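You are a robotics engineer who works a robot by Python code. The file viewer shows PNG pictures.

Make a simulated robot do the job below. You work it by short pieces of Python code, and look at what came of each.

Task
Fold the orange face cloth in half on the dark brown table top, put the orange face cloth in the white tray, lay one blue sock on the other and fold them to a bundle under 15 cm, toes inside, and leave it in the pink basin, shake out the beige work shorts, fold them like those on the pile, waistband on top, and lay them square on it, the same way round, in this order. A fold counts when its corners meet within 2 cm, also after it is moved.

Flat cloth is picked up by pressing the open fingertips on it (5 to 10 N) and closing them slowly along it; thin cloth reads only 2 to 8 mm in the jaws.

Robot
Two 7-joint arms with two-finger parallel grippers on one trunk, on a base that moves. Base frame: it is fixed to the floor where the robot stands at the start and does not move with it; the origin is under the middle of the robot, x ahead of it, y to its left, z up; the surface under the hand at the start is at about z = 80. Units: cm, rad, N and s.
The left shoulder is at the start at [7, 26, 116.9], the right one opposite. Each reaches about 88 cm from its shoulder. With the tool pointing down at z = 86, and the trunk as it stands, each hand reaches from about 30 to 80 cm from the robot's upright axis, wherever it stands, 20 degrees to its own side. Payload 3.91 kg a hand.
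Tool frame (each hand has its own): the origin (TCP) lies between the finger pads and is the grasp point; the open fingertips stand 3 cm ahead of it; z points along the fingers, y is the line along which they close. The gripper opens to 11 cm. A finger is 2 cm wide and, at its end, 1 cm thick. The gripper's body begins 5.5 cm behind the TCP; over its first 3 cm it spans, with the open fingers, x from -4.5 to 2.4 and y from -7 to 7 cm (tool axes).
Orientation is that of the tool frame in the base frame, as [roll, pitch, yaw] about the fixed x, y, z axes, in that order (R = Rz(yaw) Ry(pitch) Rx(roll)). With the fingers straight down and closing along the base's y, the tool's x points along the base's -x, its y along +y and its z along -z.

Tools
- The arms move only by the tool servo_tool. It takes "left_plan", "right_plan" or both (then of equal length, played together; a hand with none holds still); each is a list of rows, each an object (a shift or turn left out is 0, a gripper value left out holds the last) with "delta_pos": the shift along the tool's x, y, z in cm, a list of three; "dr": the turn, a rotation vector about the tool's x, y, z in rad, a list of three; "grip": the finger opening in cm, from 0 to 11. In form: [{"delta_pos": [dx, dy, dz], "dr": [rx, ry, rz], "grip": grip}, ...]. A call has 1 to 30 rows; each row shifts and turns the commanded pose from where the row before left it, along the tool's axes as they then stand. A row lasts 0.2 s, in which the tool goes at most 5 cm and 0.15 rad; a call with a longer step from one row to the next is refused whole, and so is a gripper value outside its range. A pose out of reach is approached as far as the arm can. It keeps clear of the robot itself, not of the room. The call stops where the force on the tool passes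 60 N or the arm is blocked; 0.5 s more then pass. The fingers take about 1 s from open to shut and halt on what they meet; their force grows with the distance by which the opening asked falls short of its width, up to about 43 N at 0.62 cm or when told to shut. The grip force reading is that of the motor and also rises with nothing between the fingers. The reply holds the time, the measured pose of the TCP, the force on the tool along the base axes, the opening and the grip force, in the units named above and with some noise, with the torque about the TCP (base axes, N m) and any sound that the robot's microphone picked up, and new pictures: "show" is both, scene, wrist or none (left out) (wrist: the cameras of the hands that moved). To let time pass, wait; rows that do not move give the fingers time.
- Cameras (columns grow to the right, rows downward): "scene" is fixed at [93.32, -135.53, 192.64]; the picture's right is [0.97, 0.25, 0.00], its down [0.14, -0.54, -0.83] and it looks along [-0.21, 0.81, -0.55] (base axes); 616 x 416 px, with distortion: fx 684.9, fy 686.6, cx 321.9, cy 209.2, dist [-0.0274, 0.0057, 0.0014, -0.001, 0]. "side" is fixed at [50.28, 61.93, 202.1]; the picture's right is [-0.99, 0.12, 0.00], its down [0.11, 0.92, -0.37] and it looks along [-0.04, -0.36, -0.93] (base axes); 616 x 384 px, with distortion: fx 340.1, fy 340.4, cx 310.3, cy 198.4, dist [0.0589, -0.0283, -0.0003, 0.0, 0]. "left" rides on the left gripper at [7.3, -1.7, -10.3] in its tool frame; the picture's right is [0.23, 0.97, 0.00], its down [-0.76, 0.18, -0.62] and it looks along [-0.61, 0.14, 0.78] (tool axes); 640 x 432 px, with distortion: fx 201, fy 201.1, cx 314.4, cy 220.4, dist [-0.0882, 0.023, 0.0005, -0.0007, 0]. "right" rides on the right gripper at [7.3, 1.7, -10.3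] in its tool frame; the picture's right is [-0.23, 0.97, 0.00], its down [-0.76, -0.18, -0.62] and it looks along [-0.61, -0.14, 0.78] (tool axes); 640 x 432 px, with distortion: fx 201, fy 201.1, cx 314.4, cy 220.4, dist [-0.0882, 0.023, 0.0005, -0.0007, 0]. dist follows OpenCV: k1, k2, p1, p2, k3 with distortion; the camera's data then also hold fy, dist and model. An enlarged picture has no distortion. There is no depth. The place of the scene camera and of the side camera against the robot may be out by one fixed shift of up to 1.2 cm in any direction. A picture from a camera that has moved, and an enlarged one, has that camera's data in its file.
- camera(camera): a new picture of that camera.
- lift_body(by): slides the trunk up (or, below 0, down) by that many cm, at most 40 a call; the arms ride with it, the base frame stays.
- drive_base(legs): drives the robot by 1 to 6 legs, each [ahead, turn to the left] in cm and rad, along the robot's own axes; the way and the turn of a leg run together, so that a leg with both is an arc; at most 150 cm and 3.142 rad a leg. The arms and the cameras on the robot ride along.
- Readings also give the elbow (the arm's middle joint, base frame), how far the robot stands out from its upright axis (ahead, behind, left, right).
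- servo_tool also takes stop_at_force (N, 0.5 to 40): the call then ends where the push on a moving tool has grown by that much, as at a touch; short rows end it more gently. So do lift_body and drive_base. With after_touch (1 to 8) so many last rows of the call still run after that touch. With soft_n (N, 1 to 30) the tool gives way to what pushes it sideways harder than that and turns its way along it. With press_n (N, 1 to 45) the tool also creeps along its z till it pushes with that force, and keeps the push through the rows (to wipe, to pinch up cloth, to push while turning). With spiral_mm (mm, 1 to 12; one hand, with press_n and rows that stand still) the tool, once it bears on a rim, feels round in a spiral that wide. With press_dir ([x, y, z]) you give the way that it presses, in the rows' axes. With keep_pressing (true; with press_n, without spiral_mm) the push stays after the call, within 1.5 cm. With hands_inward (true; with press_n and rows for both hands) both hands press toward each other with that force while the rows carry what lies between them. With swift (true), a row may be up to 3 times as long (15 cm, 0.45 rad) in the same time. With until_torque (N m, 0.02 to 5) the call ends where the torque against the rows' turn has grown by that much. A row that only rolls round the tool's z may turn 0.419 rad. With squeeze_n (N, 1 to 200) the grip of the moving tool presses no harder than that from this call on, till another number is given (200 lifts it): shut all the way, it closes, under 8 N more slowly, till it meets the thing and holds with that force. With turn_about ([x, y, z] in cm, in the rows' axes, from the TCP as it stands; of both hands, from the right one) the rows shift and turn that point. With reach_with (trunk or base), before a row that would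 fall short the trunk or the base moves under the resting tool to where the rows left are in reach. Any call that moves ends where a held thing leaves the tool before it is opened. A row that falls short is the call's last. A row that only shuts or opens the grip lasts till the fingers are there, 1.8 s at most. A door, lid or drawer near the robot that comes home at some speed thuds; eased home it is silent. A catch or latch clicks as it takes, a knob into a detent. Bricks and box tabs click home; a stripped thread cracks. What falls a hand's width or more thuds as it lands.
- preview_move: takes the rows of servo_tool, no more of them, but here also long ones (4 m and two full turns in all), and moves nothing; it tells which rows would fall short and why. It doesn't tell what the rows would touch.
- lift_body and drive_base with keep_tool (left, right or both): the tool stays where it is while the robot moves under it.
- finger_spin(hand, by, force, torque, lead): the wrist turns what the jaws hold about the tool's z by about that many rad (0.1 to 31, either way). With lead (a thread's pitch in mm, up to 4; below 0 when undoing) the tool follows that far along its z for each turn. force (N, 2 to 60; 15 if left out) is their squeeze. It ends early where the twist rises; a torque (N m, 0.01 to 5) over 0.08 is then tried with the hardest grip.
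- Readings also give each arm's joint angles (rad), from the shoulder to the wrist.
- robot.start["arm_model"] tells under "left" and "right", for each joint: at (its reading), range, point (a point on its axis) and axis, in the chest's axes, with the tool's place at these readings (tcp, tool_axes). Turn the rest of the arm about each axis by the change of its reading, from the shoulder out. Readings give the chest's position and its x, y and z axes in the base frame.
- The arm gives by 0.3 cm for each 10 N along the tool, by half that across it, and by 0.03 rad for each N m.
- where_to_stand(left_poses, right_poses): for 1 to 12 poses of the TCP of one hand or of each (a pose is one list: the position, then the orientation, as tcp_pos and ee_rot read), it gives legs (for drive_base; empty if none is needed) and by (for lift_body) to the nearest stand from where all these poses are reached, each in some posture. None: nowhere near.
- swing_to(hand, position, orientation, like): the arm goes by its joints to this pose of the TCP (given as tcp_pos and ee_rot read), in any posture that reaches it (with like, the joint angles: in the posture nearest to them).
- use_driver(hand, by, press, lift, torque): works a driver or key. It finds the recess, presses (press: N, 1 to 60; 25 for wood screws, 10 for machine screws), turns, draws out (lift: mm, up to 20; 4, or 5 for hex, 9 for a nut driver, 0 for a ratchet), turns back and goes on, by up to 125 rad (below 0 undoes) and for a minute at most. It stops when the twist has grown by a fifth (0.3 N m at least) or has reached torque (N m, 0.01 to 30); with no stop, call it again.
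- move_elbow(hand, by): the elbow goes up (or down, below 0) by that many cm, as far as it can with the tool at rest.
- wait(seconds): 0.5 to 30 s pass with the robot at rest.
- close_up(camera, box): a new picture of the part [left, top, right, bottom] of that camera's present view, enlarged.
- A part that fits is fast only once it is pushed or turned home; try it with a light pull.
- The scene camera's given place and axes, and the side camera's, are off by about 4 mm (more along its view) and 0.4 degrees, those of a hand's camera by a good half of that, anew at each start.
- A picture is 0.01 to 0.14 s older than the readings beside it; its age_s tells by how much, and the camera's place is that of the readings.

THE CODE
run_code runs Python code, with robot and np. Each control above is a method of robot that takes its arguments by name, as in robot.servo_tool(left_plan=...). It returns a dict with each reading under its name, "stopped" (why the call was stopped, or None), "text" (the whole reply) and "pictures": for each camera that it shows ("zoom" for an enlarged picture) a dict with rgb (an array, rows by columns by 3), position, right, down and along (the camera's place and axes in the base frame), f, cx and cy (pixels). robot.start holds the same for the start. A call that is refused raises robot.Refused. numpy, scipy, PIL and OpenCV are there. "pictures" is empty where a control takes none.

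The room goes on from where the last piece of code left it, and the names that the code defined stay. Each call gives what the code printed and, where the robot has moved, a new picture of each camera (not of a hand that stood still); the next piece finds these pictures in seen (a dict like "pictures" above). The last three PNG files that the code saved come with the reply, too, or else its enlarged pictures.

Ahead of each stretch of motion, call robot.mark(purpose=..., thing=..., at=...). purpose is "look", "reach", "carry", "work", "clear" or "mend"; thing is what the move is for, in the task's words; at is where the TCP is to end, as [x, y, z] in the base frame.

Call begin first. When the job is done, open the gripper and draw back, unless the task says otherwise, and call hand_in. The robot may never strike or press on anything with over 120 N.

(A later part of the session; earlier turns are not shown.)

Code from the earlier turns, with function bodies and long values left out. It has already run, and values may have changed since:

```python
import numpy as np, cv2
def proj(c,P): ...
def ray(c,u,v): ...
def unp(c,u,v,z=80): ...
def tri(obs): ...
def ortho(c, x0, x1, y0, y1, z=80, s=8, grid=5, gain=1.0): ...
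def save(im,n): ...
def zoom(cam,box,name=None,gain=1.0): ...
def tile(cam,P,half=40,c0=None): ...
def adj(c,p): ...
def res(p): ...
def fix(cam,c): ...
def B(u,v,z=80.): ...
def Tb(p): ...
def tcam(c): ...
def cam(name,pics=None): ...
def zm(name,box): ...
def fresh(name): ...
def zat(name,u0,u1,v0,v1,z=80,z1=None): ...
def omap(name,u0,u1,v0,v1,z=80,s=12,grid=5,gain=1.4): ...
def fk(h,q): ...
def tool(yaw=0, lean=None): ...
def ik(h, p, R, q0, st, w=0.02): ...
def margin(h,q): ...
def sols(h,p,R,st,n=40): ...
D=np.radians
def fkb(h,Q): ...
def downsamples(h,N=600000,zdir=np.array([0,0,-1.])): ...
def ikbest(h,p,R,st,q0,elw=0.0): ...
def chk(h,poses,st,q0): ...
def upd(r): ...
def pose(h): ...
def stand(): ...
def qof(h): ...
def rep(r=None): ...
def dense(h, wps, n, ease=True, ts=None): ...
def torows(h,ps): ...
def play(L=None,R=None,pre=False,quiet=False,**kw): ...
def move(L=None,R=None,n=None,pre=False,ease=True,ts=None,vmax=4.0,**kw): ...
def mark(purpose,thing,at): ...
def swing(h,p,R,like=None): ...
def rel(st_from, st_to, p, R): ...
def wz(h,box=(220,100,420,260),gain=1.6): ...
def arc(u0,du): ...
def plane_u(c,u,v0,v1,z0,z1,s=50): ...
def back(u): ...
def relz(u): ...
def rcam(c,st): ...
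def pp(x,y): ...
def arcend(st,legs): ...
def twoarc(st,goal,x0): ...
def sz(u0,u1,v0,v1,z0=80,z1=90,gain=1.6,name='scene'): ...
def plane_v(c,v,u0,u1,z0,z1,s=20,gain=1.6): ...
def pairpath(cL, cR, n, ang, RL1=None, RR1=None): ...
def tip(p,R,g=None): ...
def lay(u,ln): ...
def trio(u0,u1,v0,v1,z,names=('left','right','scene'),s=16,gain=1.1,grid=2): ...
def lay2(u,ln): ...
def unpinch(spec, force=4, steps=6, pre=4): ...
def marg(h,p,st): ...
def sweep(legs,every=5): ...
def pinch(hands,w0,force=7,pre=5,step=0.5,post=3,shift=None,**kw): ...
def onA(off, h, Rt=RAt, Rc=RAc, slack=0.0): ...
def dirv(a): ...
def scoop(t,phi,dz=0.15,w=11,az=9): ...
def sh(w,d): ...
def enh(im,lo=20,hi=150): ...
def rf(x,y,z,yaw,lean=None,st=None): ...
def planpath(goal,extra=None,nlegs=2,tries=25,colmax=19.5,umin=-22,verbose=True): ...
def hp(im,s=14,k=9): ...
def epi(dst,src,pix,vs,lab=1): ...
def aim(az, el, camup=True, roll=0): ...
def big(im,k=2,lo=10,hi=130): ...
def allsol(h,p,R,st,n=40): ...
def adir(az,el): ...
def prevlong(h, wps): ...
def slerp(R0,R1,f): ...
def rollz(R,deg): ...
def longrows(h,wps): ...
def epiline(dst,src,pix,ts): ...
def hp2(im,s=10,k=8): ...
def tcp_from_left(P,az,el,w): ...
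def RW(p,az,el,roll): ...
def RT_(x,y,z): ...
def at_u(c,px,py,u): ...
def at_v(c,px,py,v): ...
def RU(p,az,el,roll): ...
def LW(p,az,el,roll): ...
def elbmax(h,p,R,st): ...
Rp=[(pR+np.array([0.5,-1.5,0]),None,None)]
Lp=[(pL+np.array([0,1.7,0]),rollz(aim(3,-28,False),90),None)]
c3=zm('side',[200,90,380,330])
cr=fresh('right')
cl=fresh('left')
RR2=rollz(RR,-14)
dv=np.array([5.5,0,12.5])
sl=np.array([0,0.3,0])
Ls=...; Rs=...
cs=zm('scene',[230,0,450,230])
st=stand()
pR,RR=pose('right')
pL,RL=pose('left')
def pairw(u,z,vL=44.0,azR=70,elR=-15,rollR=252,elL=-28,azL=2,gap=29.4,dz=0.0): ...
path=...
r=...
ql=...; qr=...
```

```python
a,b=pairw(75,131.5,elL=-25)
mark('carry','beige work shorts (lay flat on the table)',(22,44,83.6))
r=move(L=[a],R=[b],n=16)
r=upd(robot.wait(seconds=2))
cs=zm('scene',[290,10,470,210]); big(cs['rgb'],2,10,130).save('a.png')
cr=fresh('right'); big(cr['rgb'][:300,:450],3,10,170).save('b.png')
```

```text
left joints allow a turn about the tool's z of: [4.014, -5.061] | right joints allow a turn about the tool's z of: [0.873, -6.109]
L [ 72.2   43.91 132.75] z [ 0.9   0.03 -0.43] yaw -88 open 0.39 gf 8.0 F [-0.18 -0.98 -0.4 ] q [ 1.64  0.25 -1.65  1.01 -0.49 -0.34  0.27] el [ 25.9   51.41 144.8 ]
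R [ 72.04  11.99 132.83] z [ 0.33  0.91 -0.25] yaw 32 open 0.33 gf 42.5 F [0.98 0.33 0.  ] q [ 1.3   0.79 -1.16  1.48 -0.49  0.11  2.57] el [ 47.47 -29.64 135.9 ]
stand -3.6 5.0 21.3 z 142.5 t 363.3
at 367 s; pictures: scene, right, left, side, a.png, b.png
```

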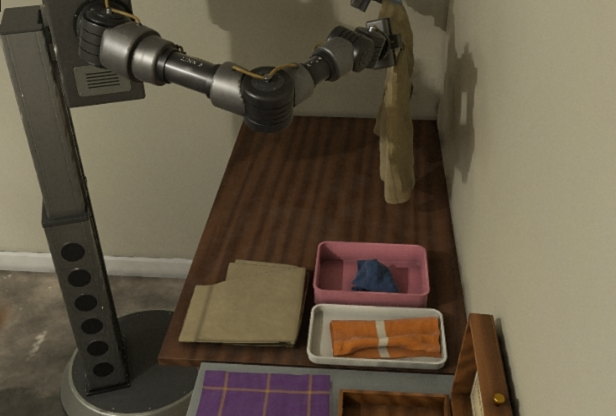

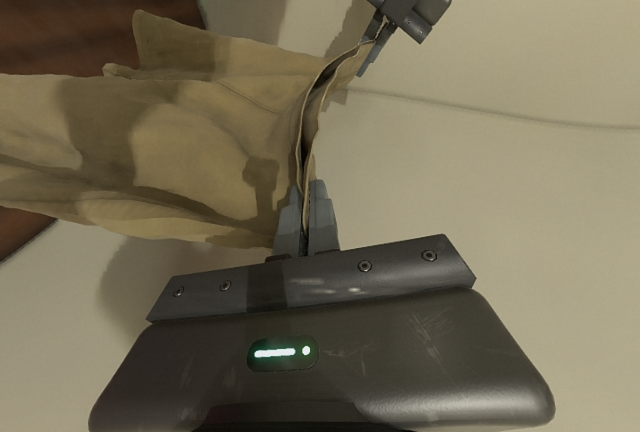

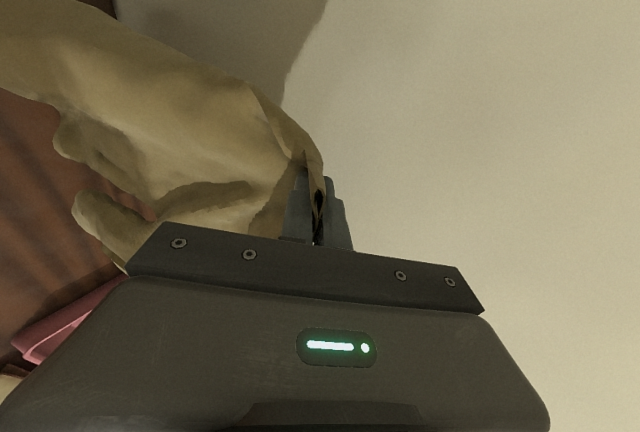

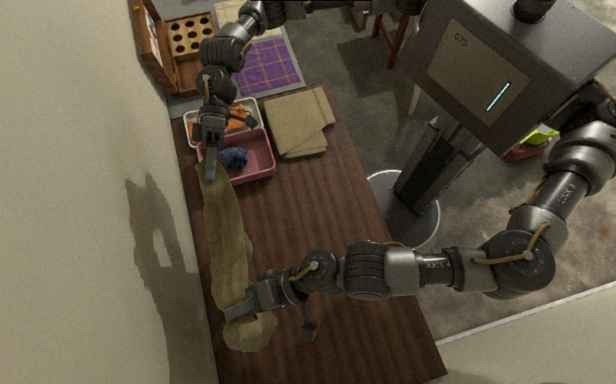

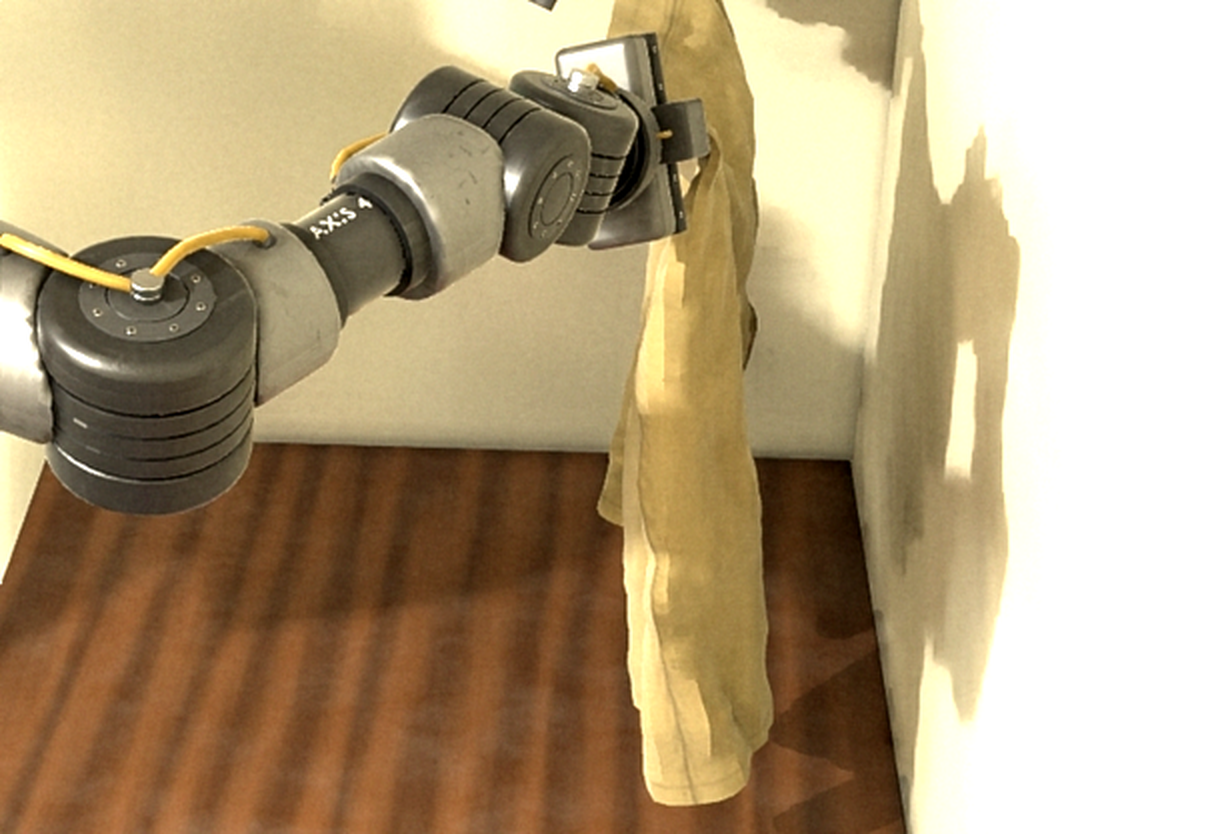

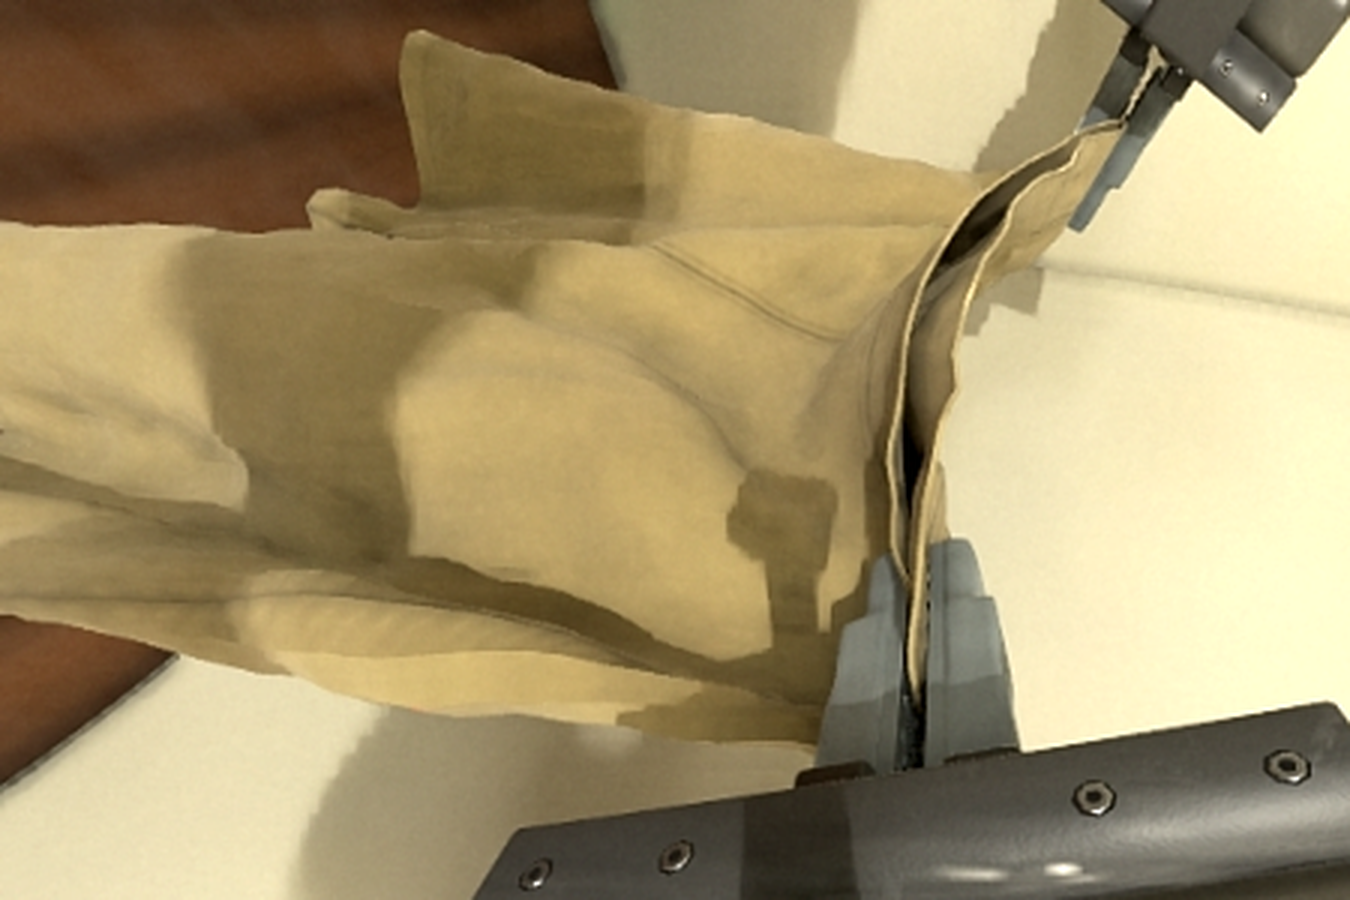

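```python
c3=zm('side',[175,255,305,375]); big(c3['rgb'],2,20,150).save('a.png')
cl=fresh('left'); big(cl['rgb'][:300,:400],3,10,150).save('b.png')
cr=zm('right',[60,0,330,130]); big(cr['rgb'],2,10,150).save('c.png')
print(c3['rgb'].shape)
```

```text
(385, 616, 3)
at 367 s; pictures: a.png, b.png, c.png
```

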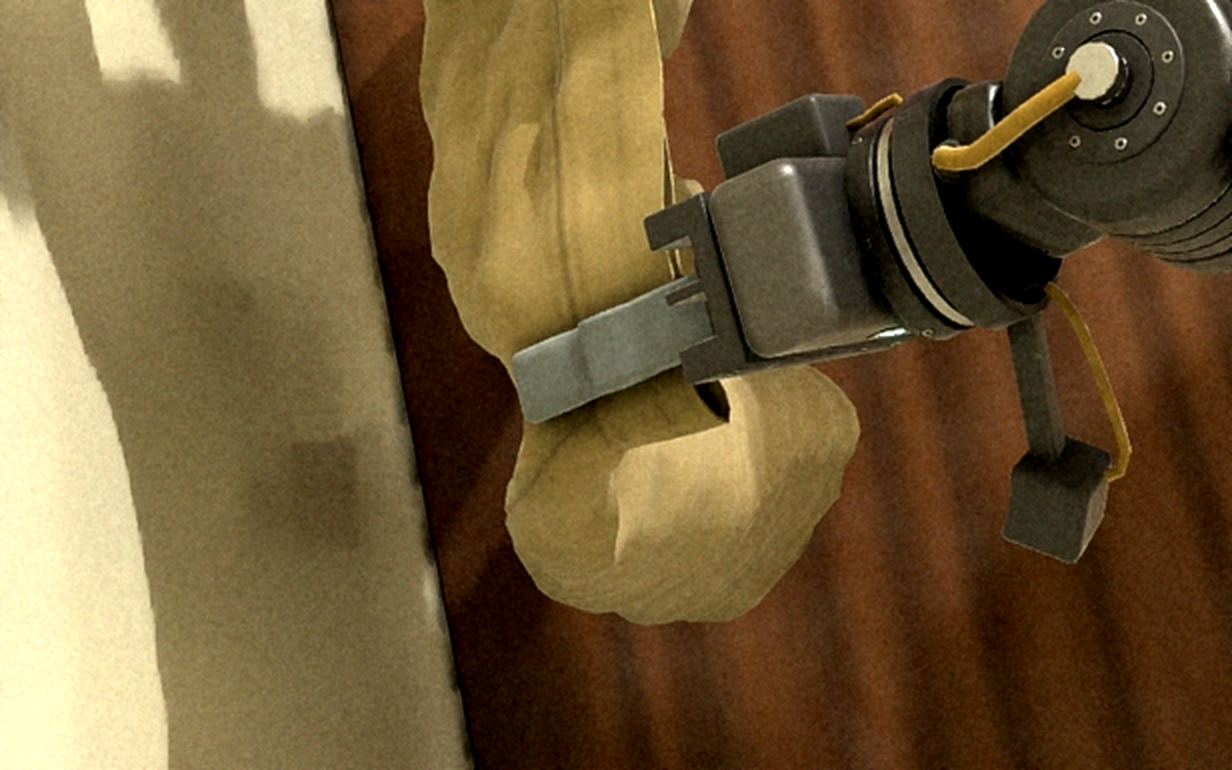

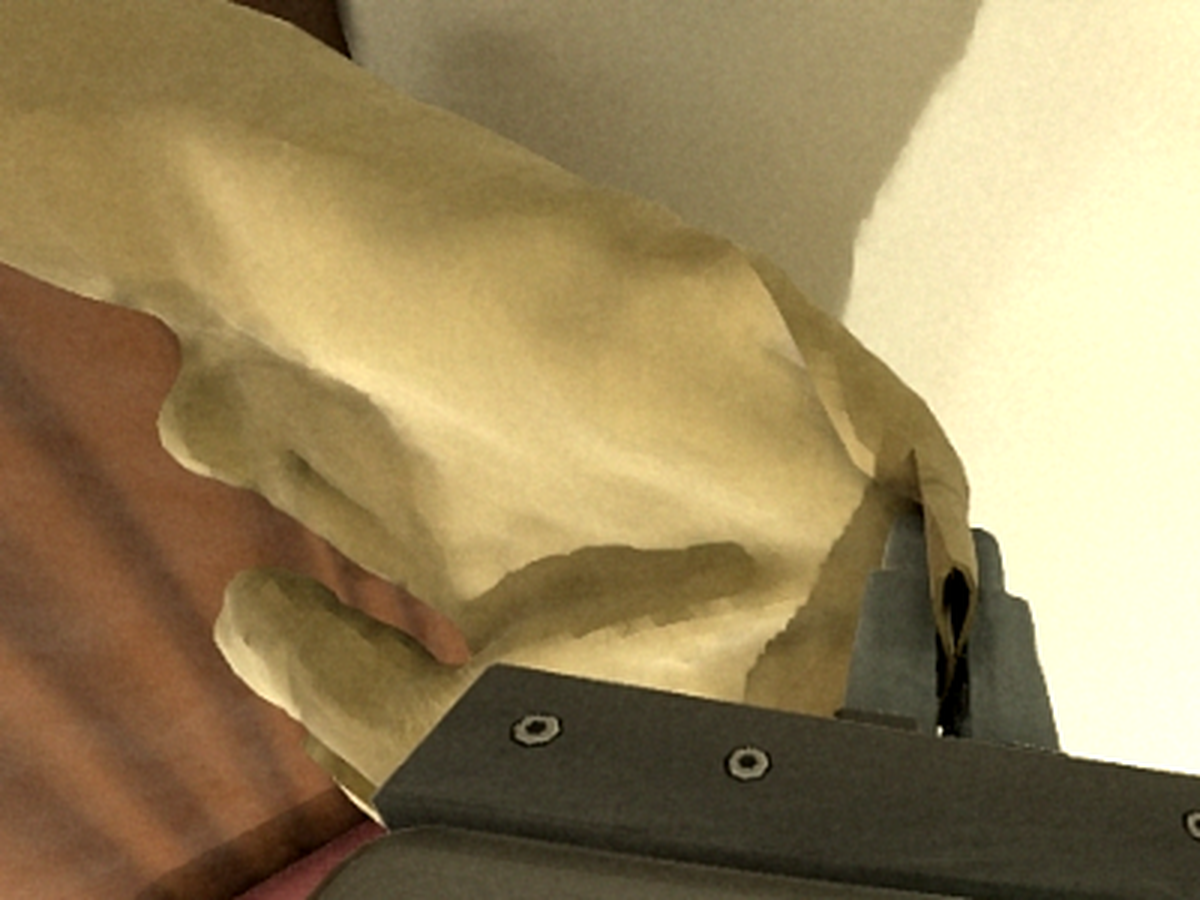

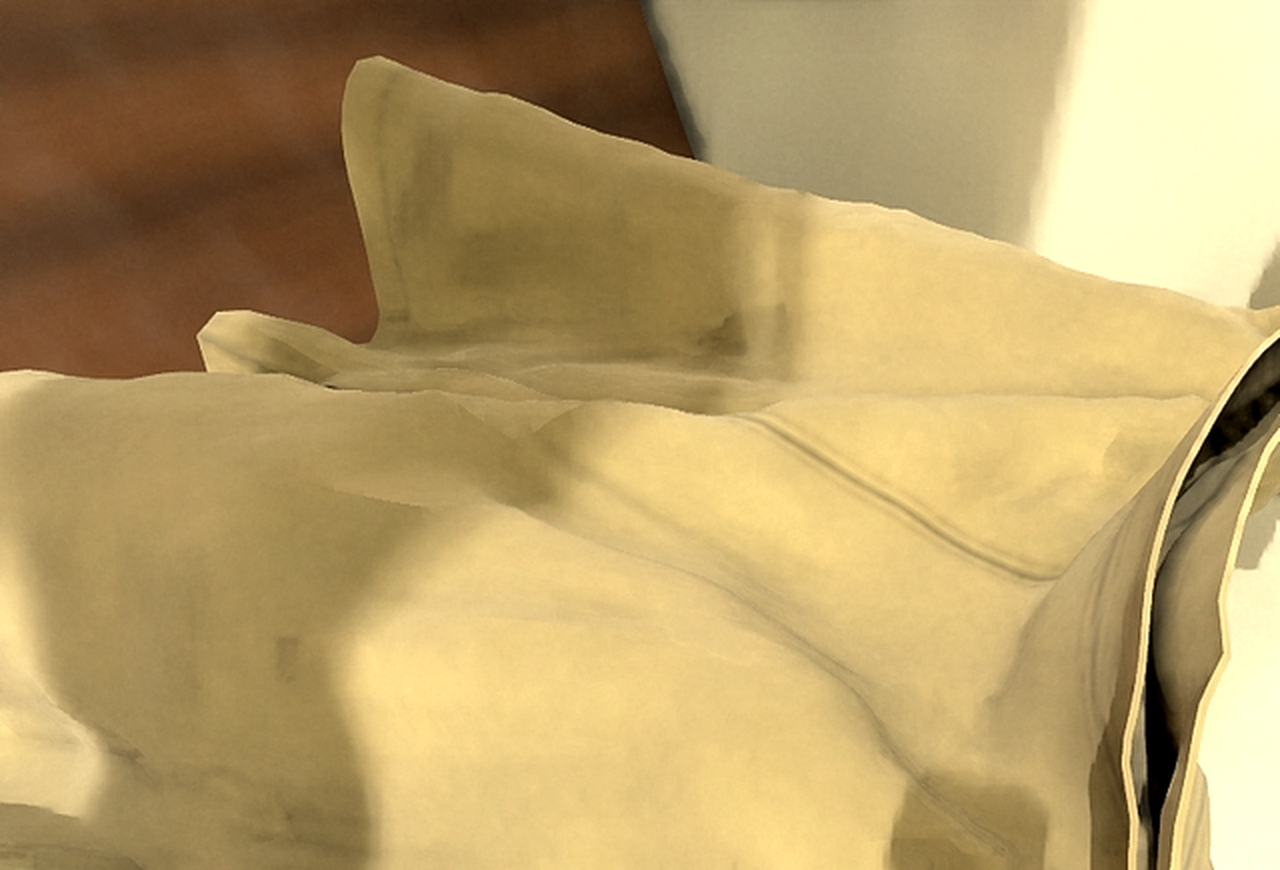

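```python
cs=zm('scene',[350,90,440,215]); big(cs['rgb'],2,10,130).save('a.png')
cr=zm('right',[60,0,330,130]); big(cr['rgb'],2,10,150).save('c.png')
print(cs['rgb'].shape)
for v in (0,3,6): print(at_v(cs,660,760,v))
```

```text
(417, 616, 3)
[76.96  0.   93.08]
[77.16  3.   91.08]
[77.36  6.   89.09]
at 367 s; pictures: a.png, c.png
```

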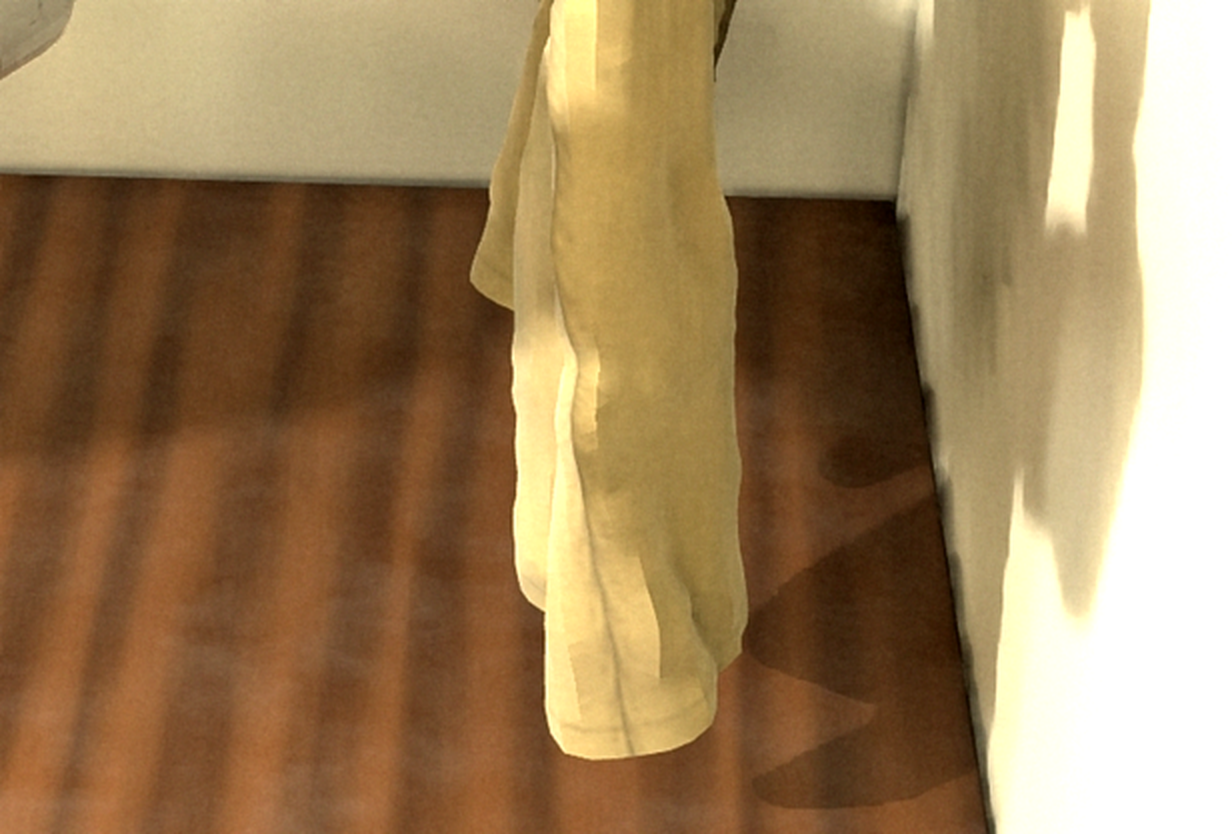

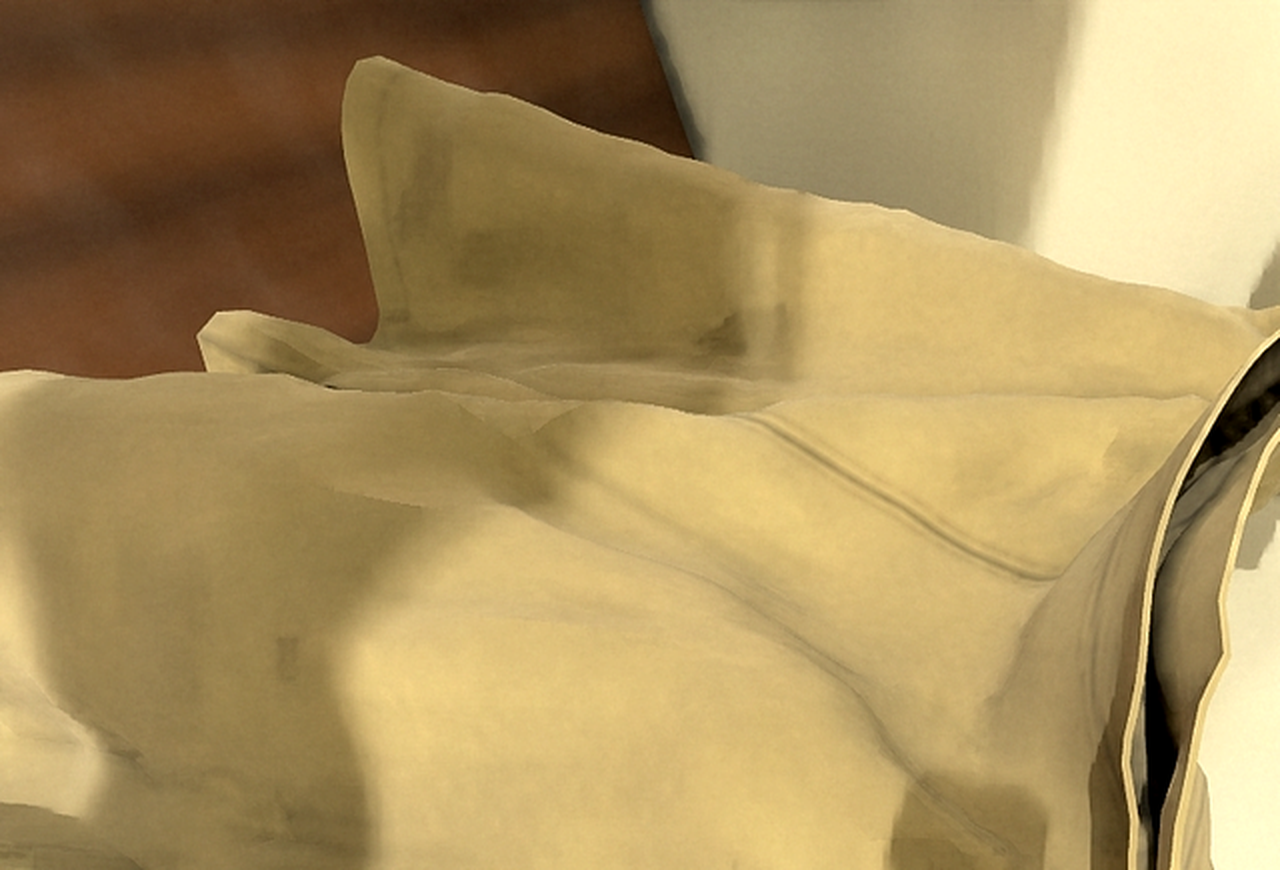

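```python
print(tri([(cs,472/2,280/2),(cr,375/2,58/2)]))
path=[pairw(75,127,vL=50,elL=-25),pairw(74,122,vL=51,elL=-25),pairw(68,117.5,vL=48,elL=-26),pairw(60,111,vL=44,azR=68,elR=-17),pairw(53,105,vL=43,azR=65,elR=-19,rollR=254)]
Lp=[a for a,b in path]; Rp=[b for a,b in path]
ts=[0.3,0.45,0.63,0.83,1.0]
r=move(L=Lp,R=Rp,n=28,ts=ts,pre=True)
if 'every row' in r['text']:
    r=move(L=Lp,R=Rp,n=28,ts=ts)
cs=zm('scene',[250,80,460,240]); big(cs['rgb'],2,10,130).save('a.png')
c3=zm('side',[165,160,375,384]); big(c3['rgb'],2,20,150).save('b.png')
```

```text
(array([69.42, 45.81, 89.78]), [np.float64(0.07991211764918511), np.float64(0.07991211764919845)])
every row is in reach
{'left_plan': (np.float64(2.19), np.float64(0.007), 28), 'right_plan': (np.float64(2.19), np.float64(0.018), 28)}
left joints allow a turn about the tool's z of: [3.316, -4.538] | right joints allow a turn about the tool's z of: [0.873, -5.236]
L [ 50.37  43.01 106.27] z [ 0.89  0.03 -0.46] yaw -88 open 0.39 gf 7.8 F [ 0.13 -0.94  0.1 ] q [ 1.19  0.63 -1.94  1.72  0.24 -0.78 -0.08] el [ 13.7   61.23 129.6 ]
R [ 49.73  10.97 106.63] z [ 0.4   0.86 -0.33] yaw 16 open 0.33 gf 42.7 F [1.01 0.52 0.  ] q [ 0.6   0.84 -1.31  1.97  0.13 -0.35  2.17] el [ 37.07 -35.12 120.3 ]
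stand -3.6 5.0 21.3 z 142.5 t 372.7
at 374 s; pictures: scene, right, left, side, a.png, b.png
```

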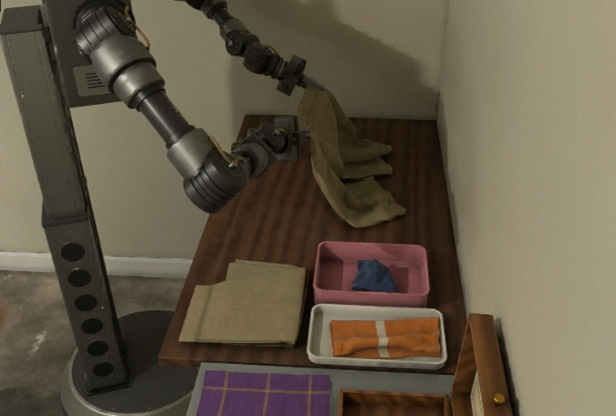

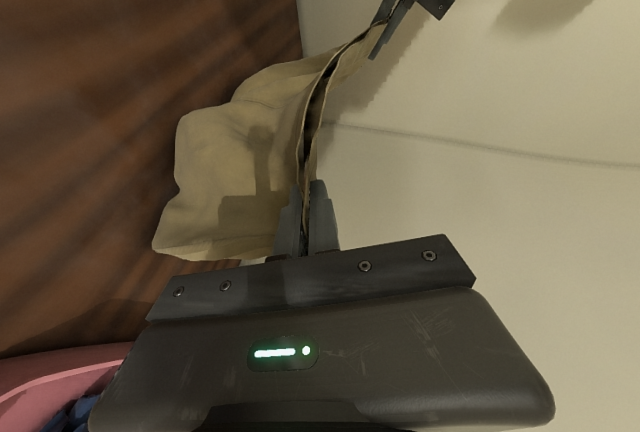

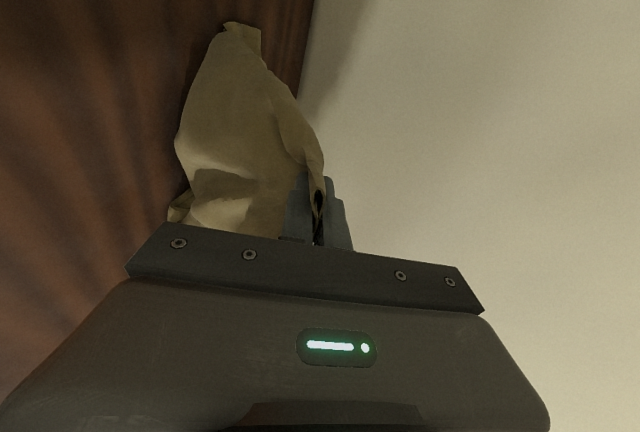

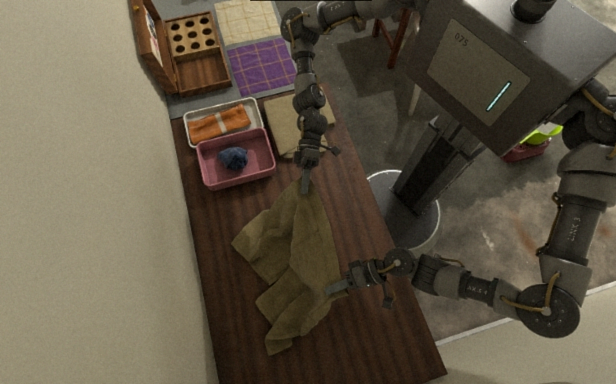

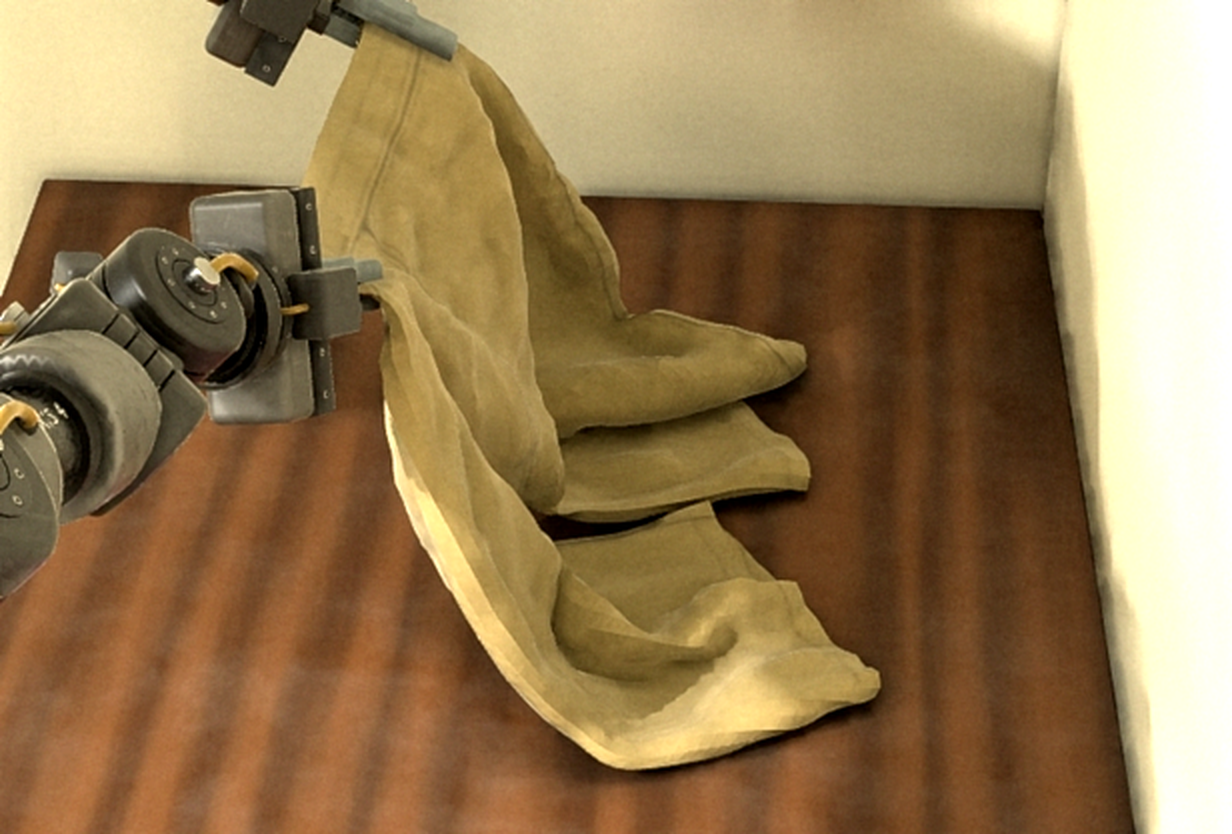

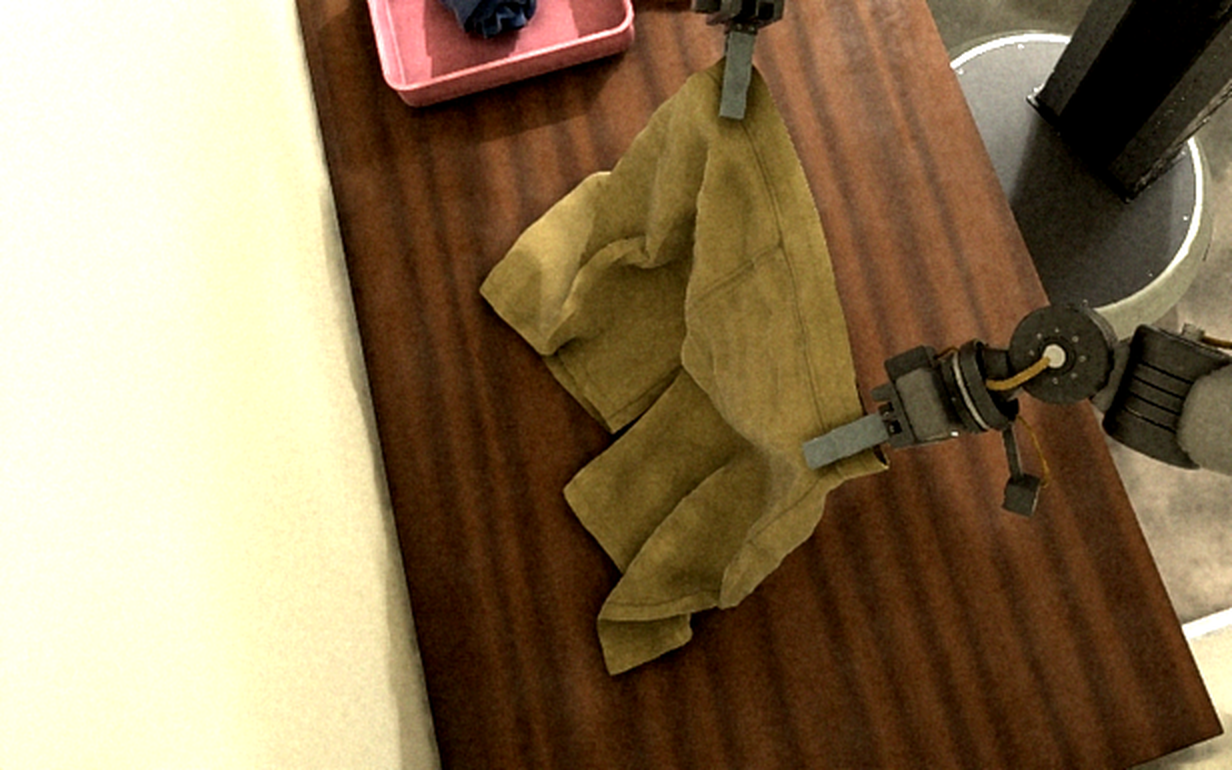

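```python
c3=zm('side',[240,270,340,365]); big(c3['rgb'],2,20,130).save('a.png')
cl=zm('left',[150,0,350,180]); big(cl['rgb'],2,5,120).save('b.png')
cs=zm('scene',[320,115,410,195]); big(cs['rgb'],2,10,110).save('c.png')
```

```text
at 374 s; pictures: a.png, b.png, c.png
```

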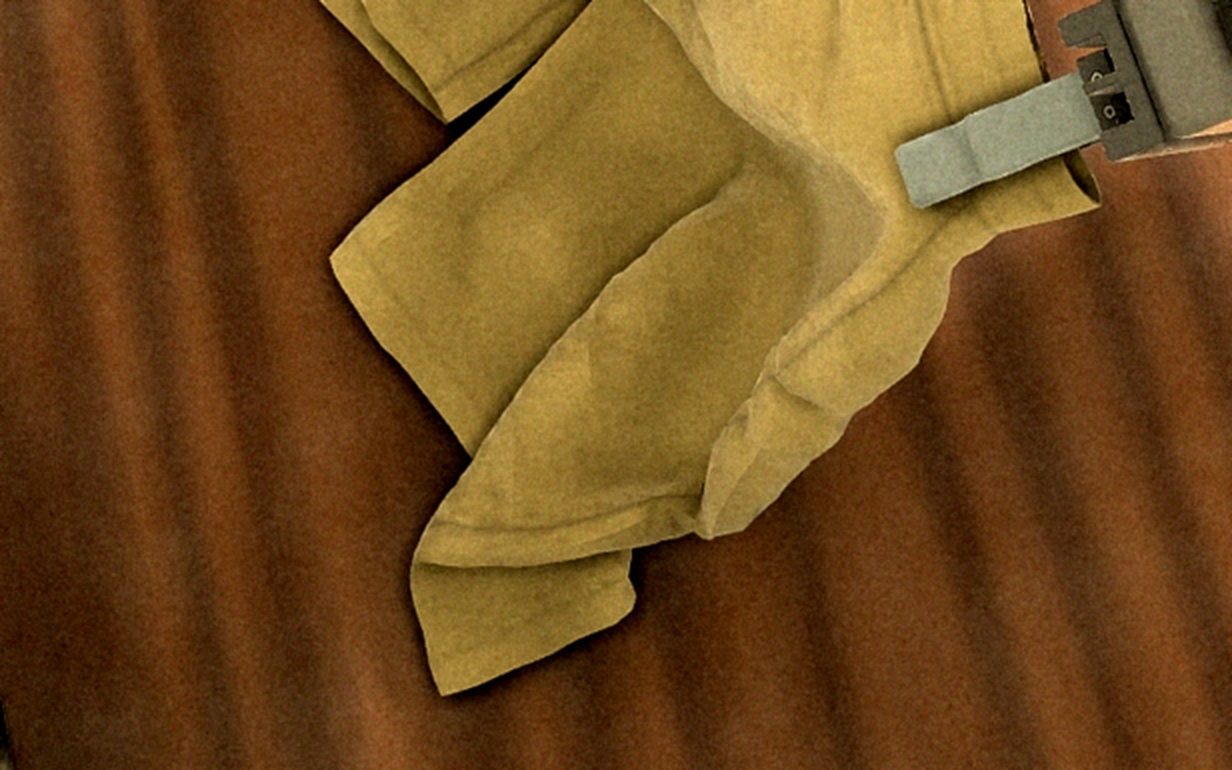

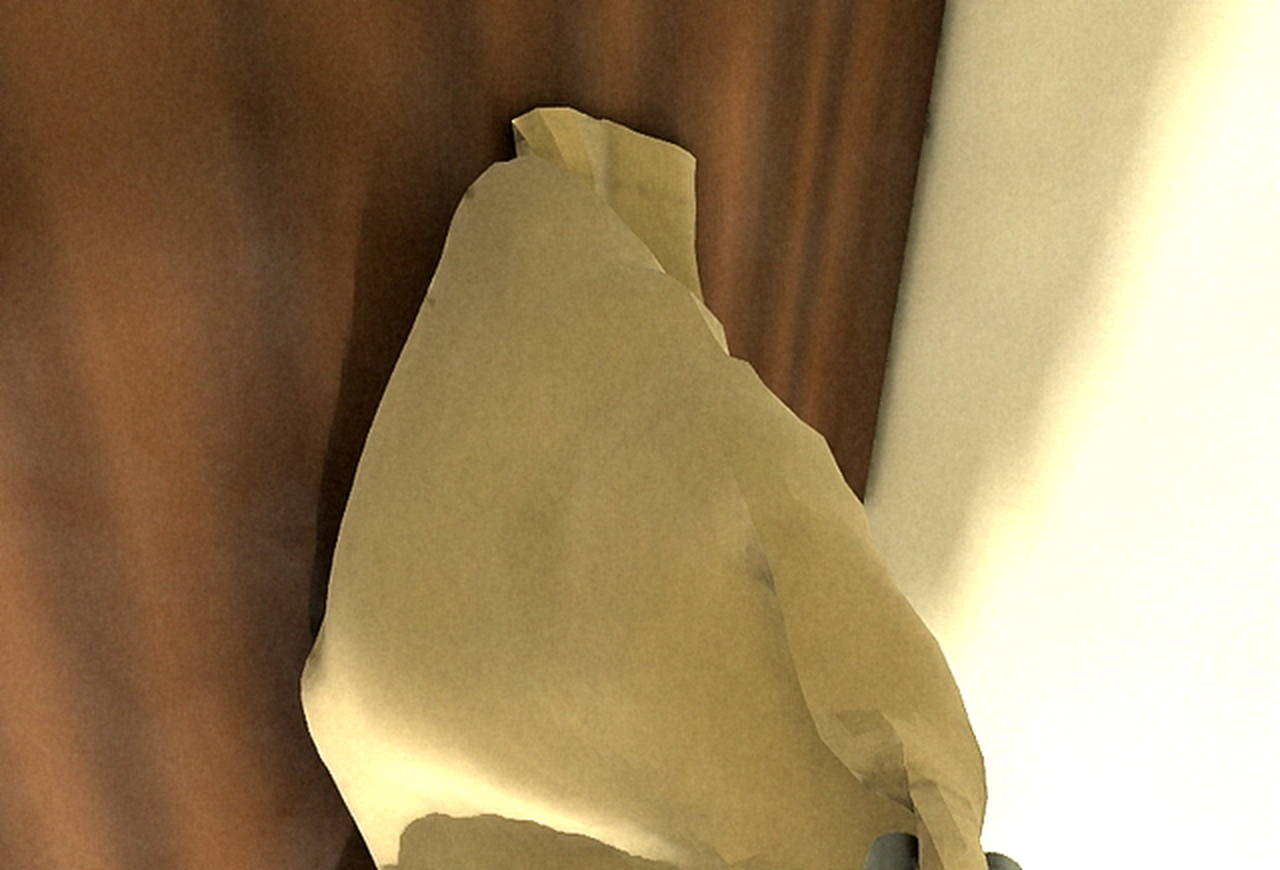

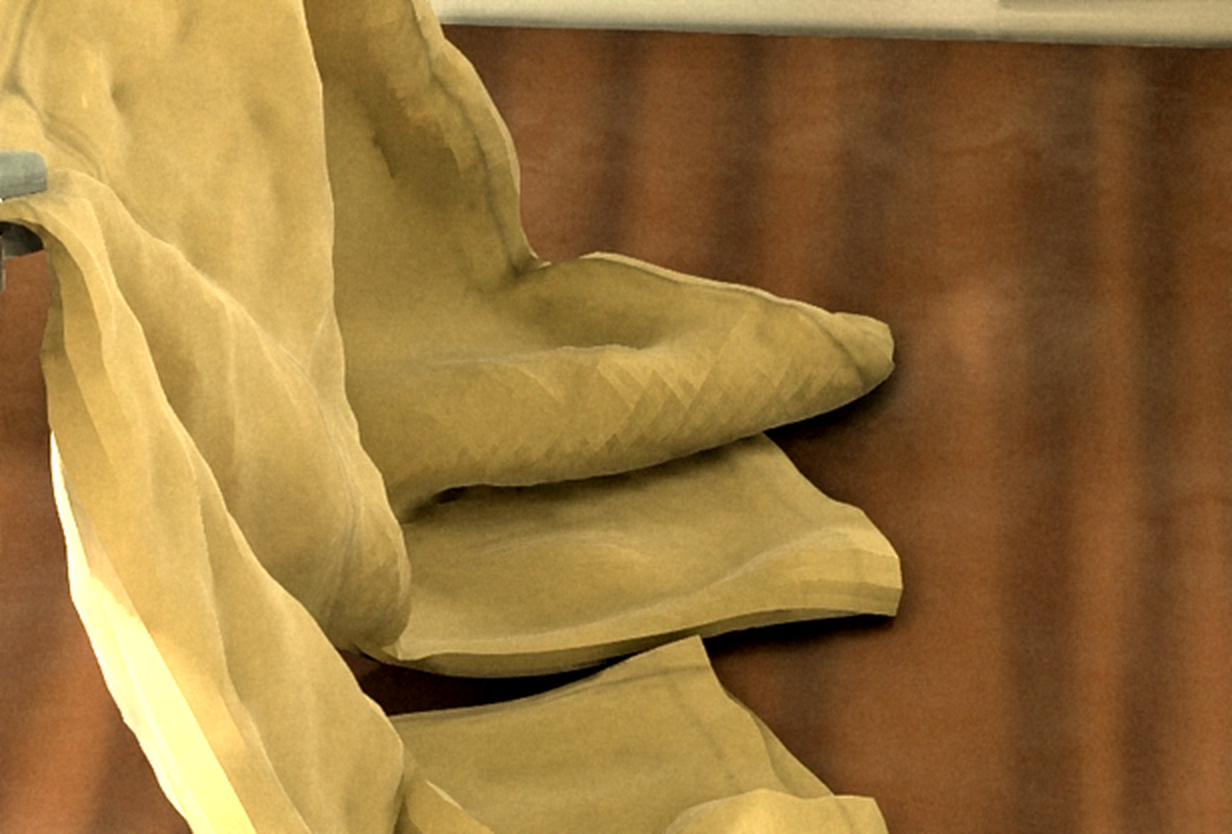

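```python
im=omap('side',40,90,-5,68,z=81,s=12,grid=5,gain=2.0); save(im,'a.png')
```

```text
at 374 s; pictures: a.png
```

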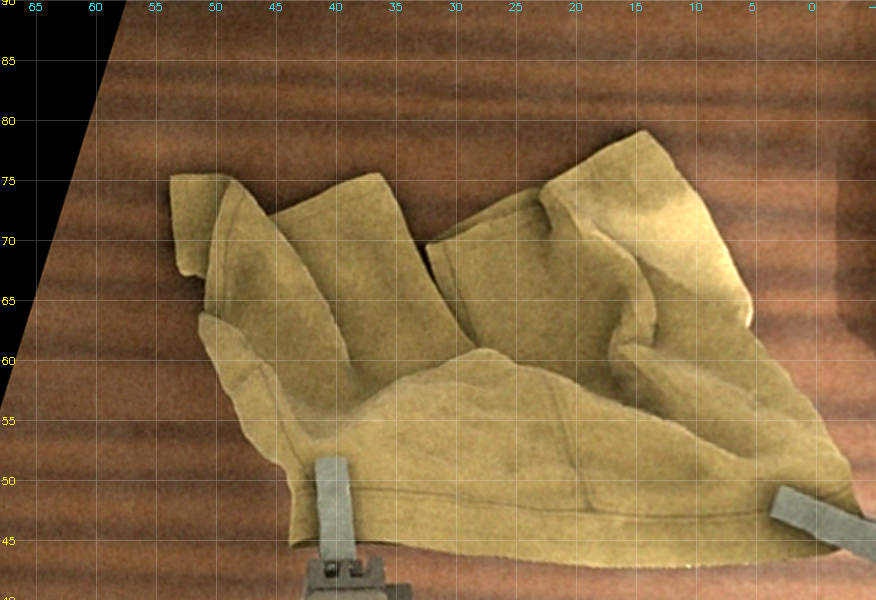

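```python
path=[pairw(43,97.5,vL=44.2,azR=61,elR=-22,rollR=257),pairw(33,89,vL=45,azR=57,elR=-26,rollR=262),pairw(26,83.6,vL=45.2,azR=54,elR=-28,rollR=265)]
Lp=[a for a,b in path]; Rp=[b for a,b in path]
a,b=path[-1]
for nm,w in (('L',a),('R',b)):
    pts=[w[0]+w[1]@np.array([x,y,z]) for x in(-4.5,2.4) for y in(-7,7) for z in(-5.5,-8.5)]
    print(nm,[tuple(p.round(1)) for p in pts if p[2]<83])
r=move(L=Lp,R=Rp,n=22,pre=True)
if 'every row' in r['text']:
    r=move(L=Lp,R=Rp,n=22)
cs=zm('scene',[170,110,420,260]); big(cs['rgb'],2,10,130).save('a.png')
im=omap('side',12,80,-8,68,z=81,s=14,grid=5,gain=2.0); save(im,'b.png')
```

```text
L [(np.float64(15.4), np.float64(40.3), np.float64(81.4)), (np.float64(12.7), np.float64(40.2), np.float64(82.8)), (np.float64(15.1), np.float64(47.2), np.float64(81.4)), (np.float64(12.5), np.float64(47.1), np.float64(82.8))]
R [(np.float64(22.0), np.float64(4.2), np.float64(82.4)), (np.float64(16.2), np.float64(8.0), np.float64(81.9))]
every row is in reach
{'left_plan': (np.float64(1.73), np.float64(0.001), 22), 'right_plan': (np.float64(1.73), np.float64(0.02), 22)}
left joints allow a turn about the tool's z of: [2.443, -3.84] | right joints allow a turn about the tool's z of: [1.92, -5.061]
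L [23.32 45.06 85.15] z [ 0.88  0.03 -0.47] yaw -88 open 0.39 gf 7.4 F [ 0.34 -0.88  0.3 ] q [ 0.54  0.74 -2.15  1.54  1.11 -0.41 -0.55] el [ -2.32  58.83 116.1 ]
R [22.69 13.62 85.58] z [ 0.52  0.71 -0.47] yaw -25 open 0.33 gf 43.6 F [1.55 0.12 0.4 ] q [-0.05  0.35 -1.46  1.63  0.82 -0.28  1.71] el [ 14.53 -26.73 105.8 ]
stand -3.6 5.0 21.3 z 142.4 t 378.4
at 379 s; pictures: scene, right, left, side, a.png, b.png
```

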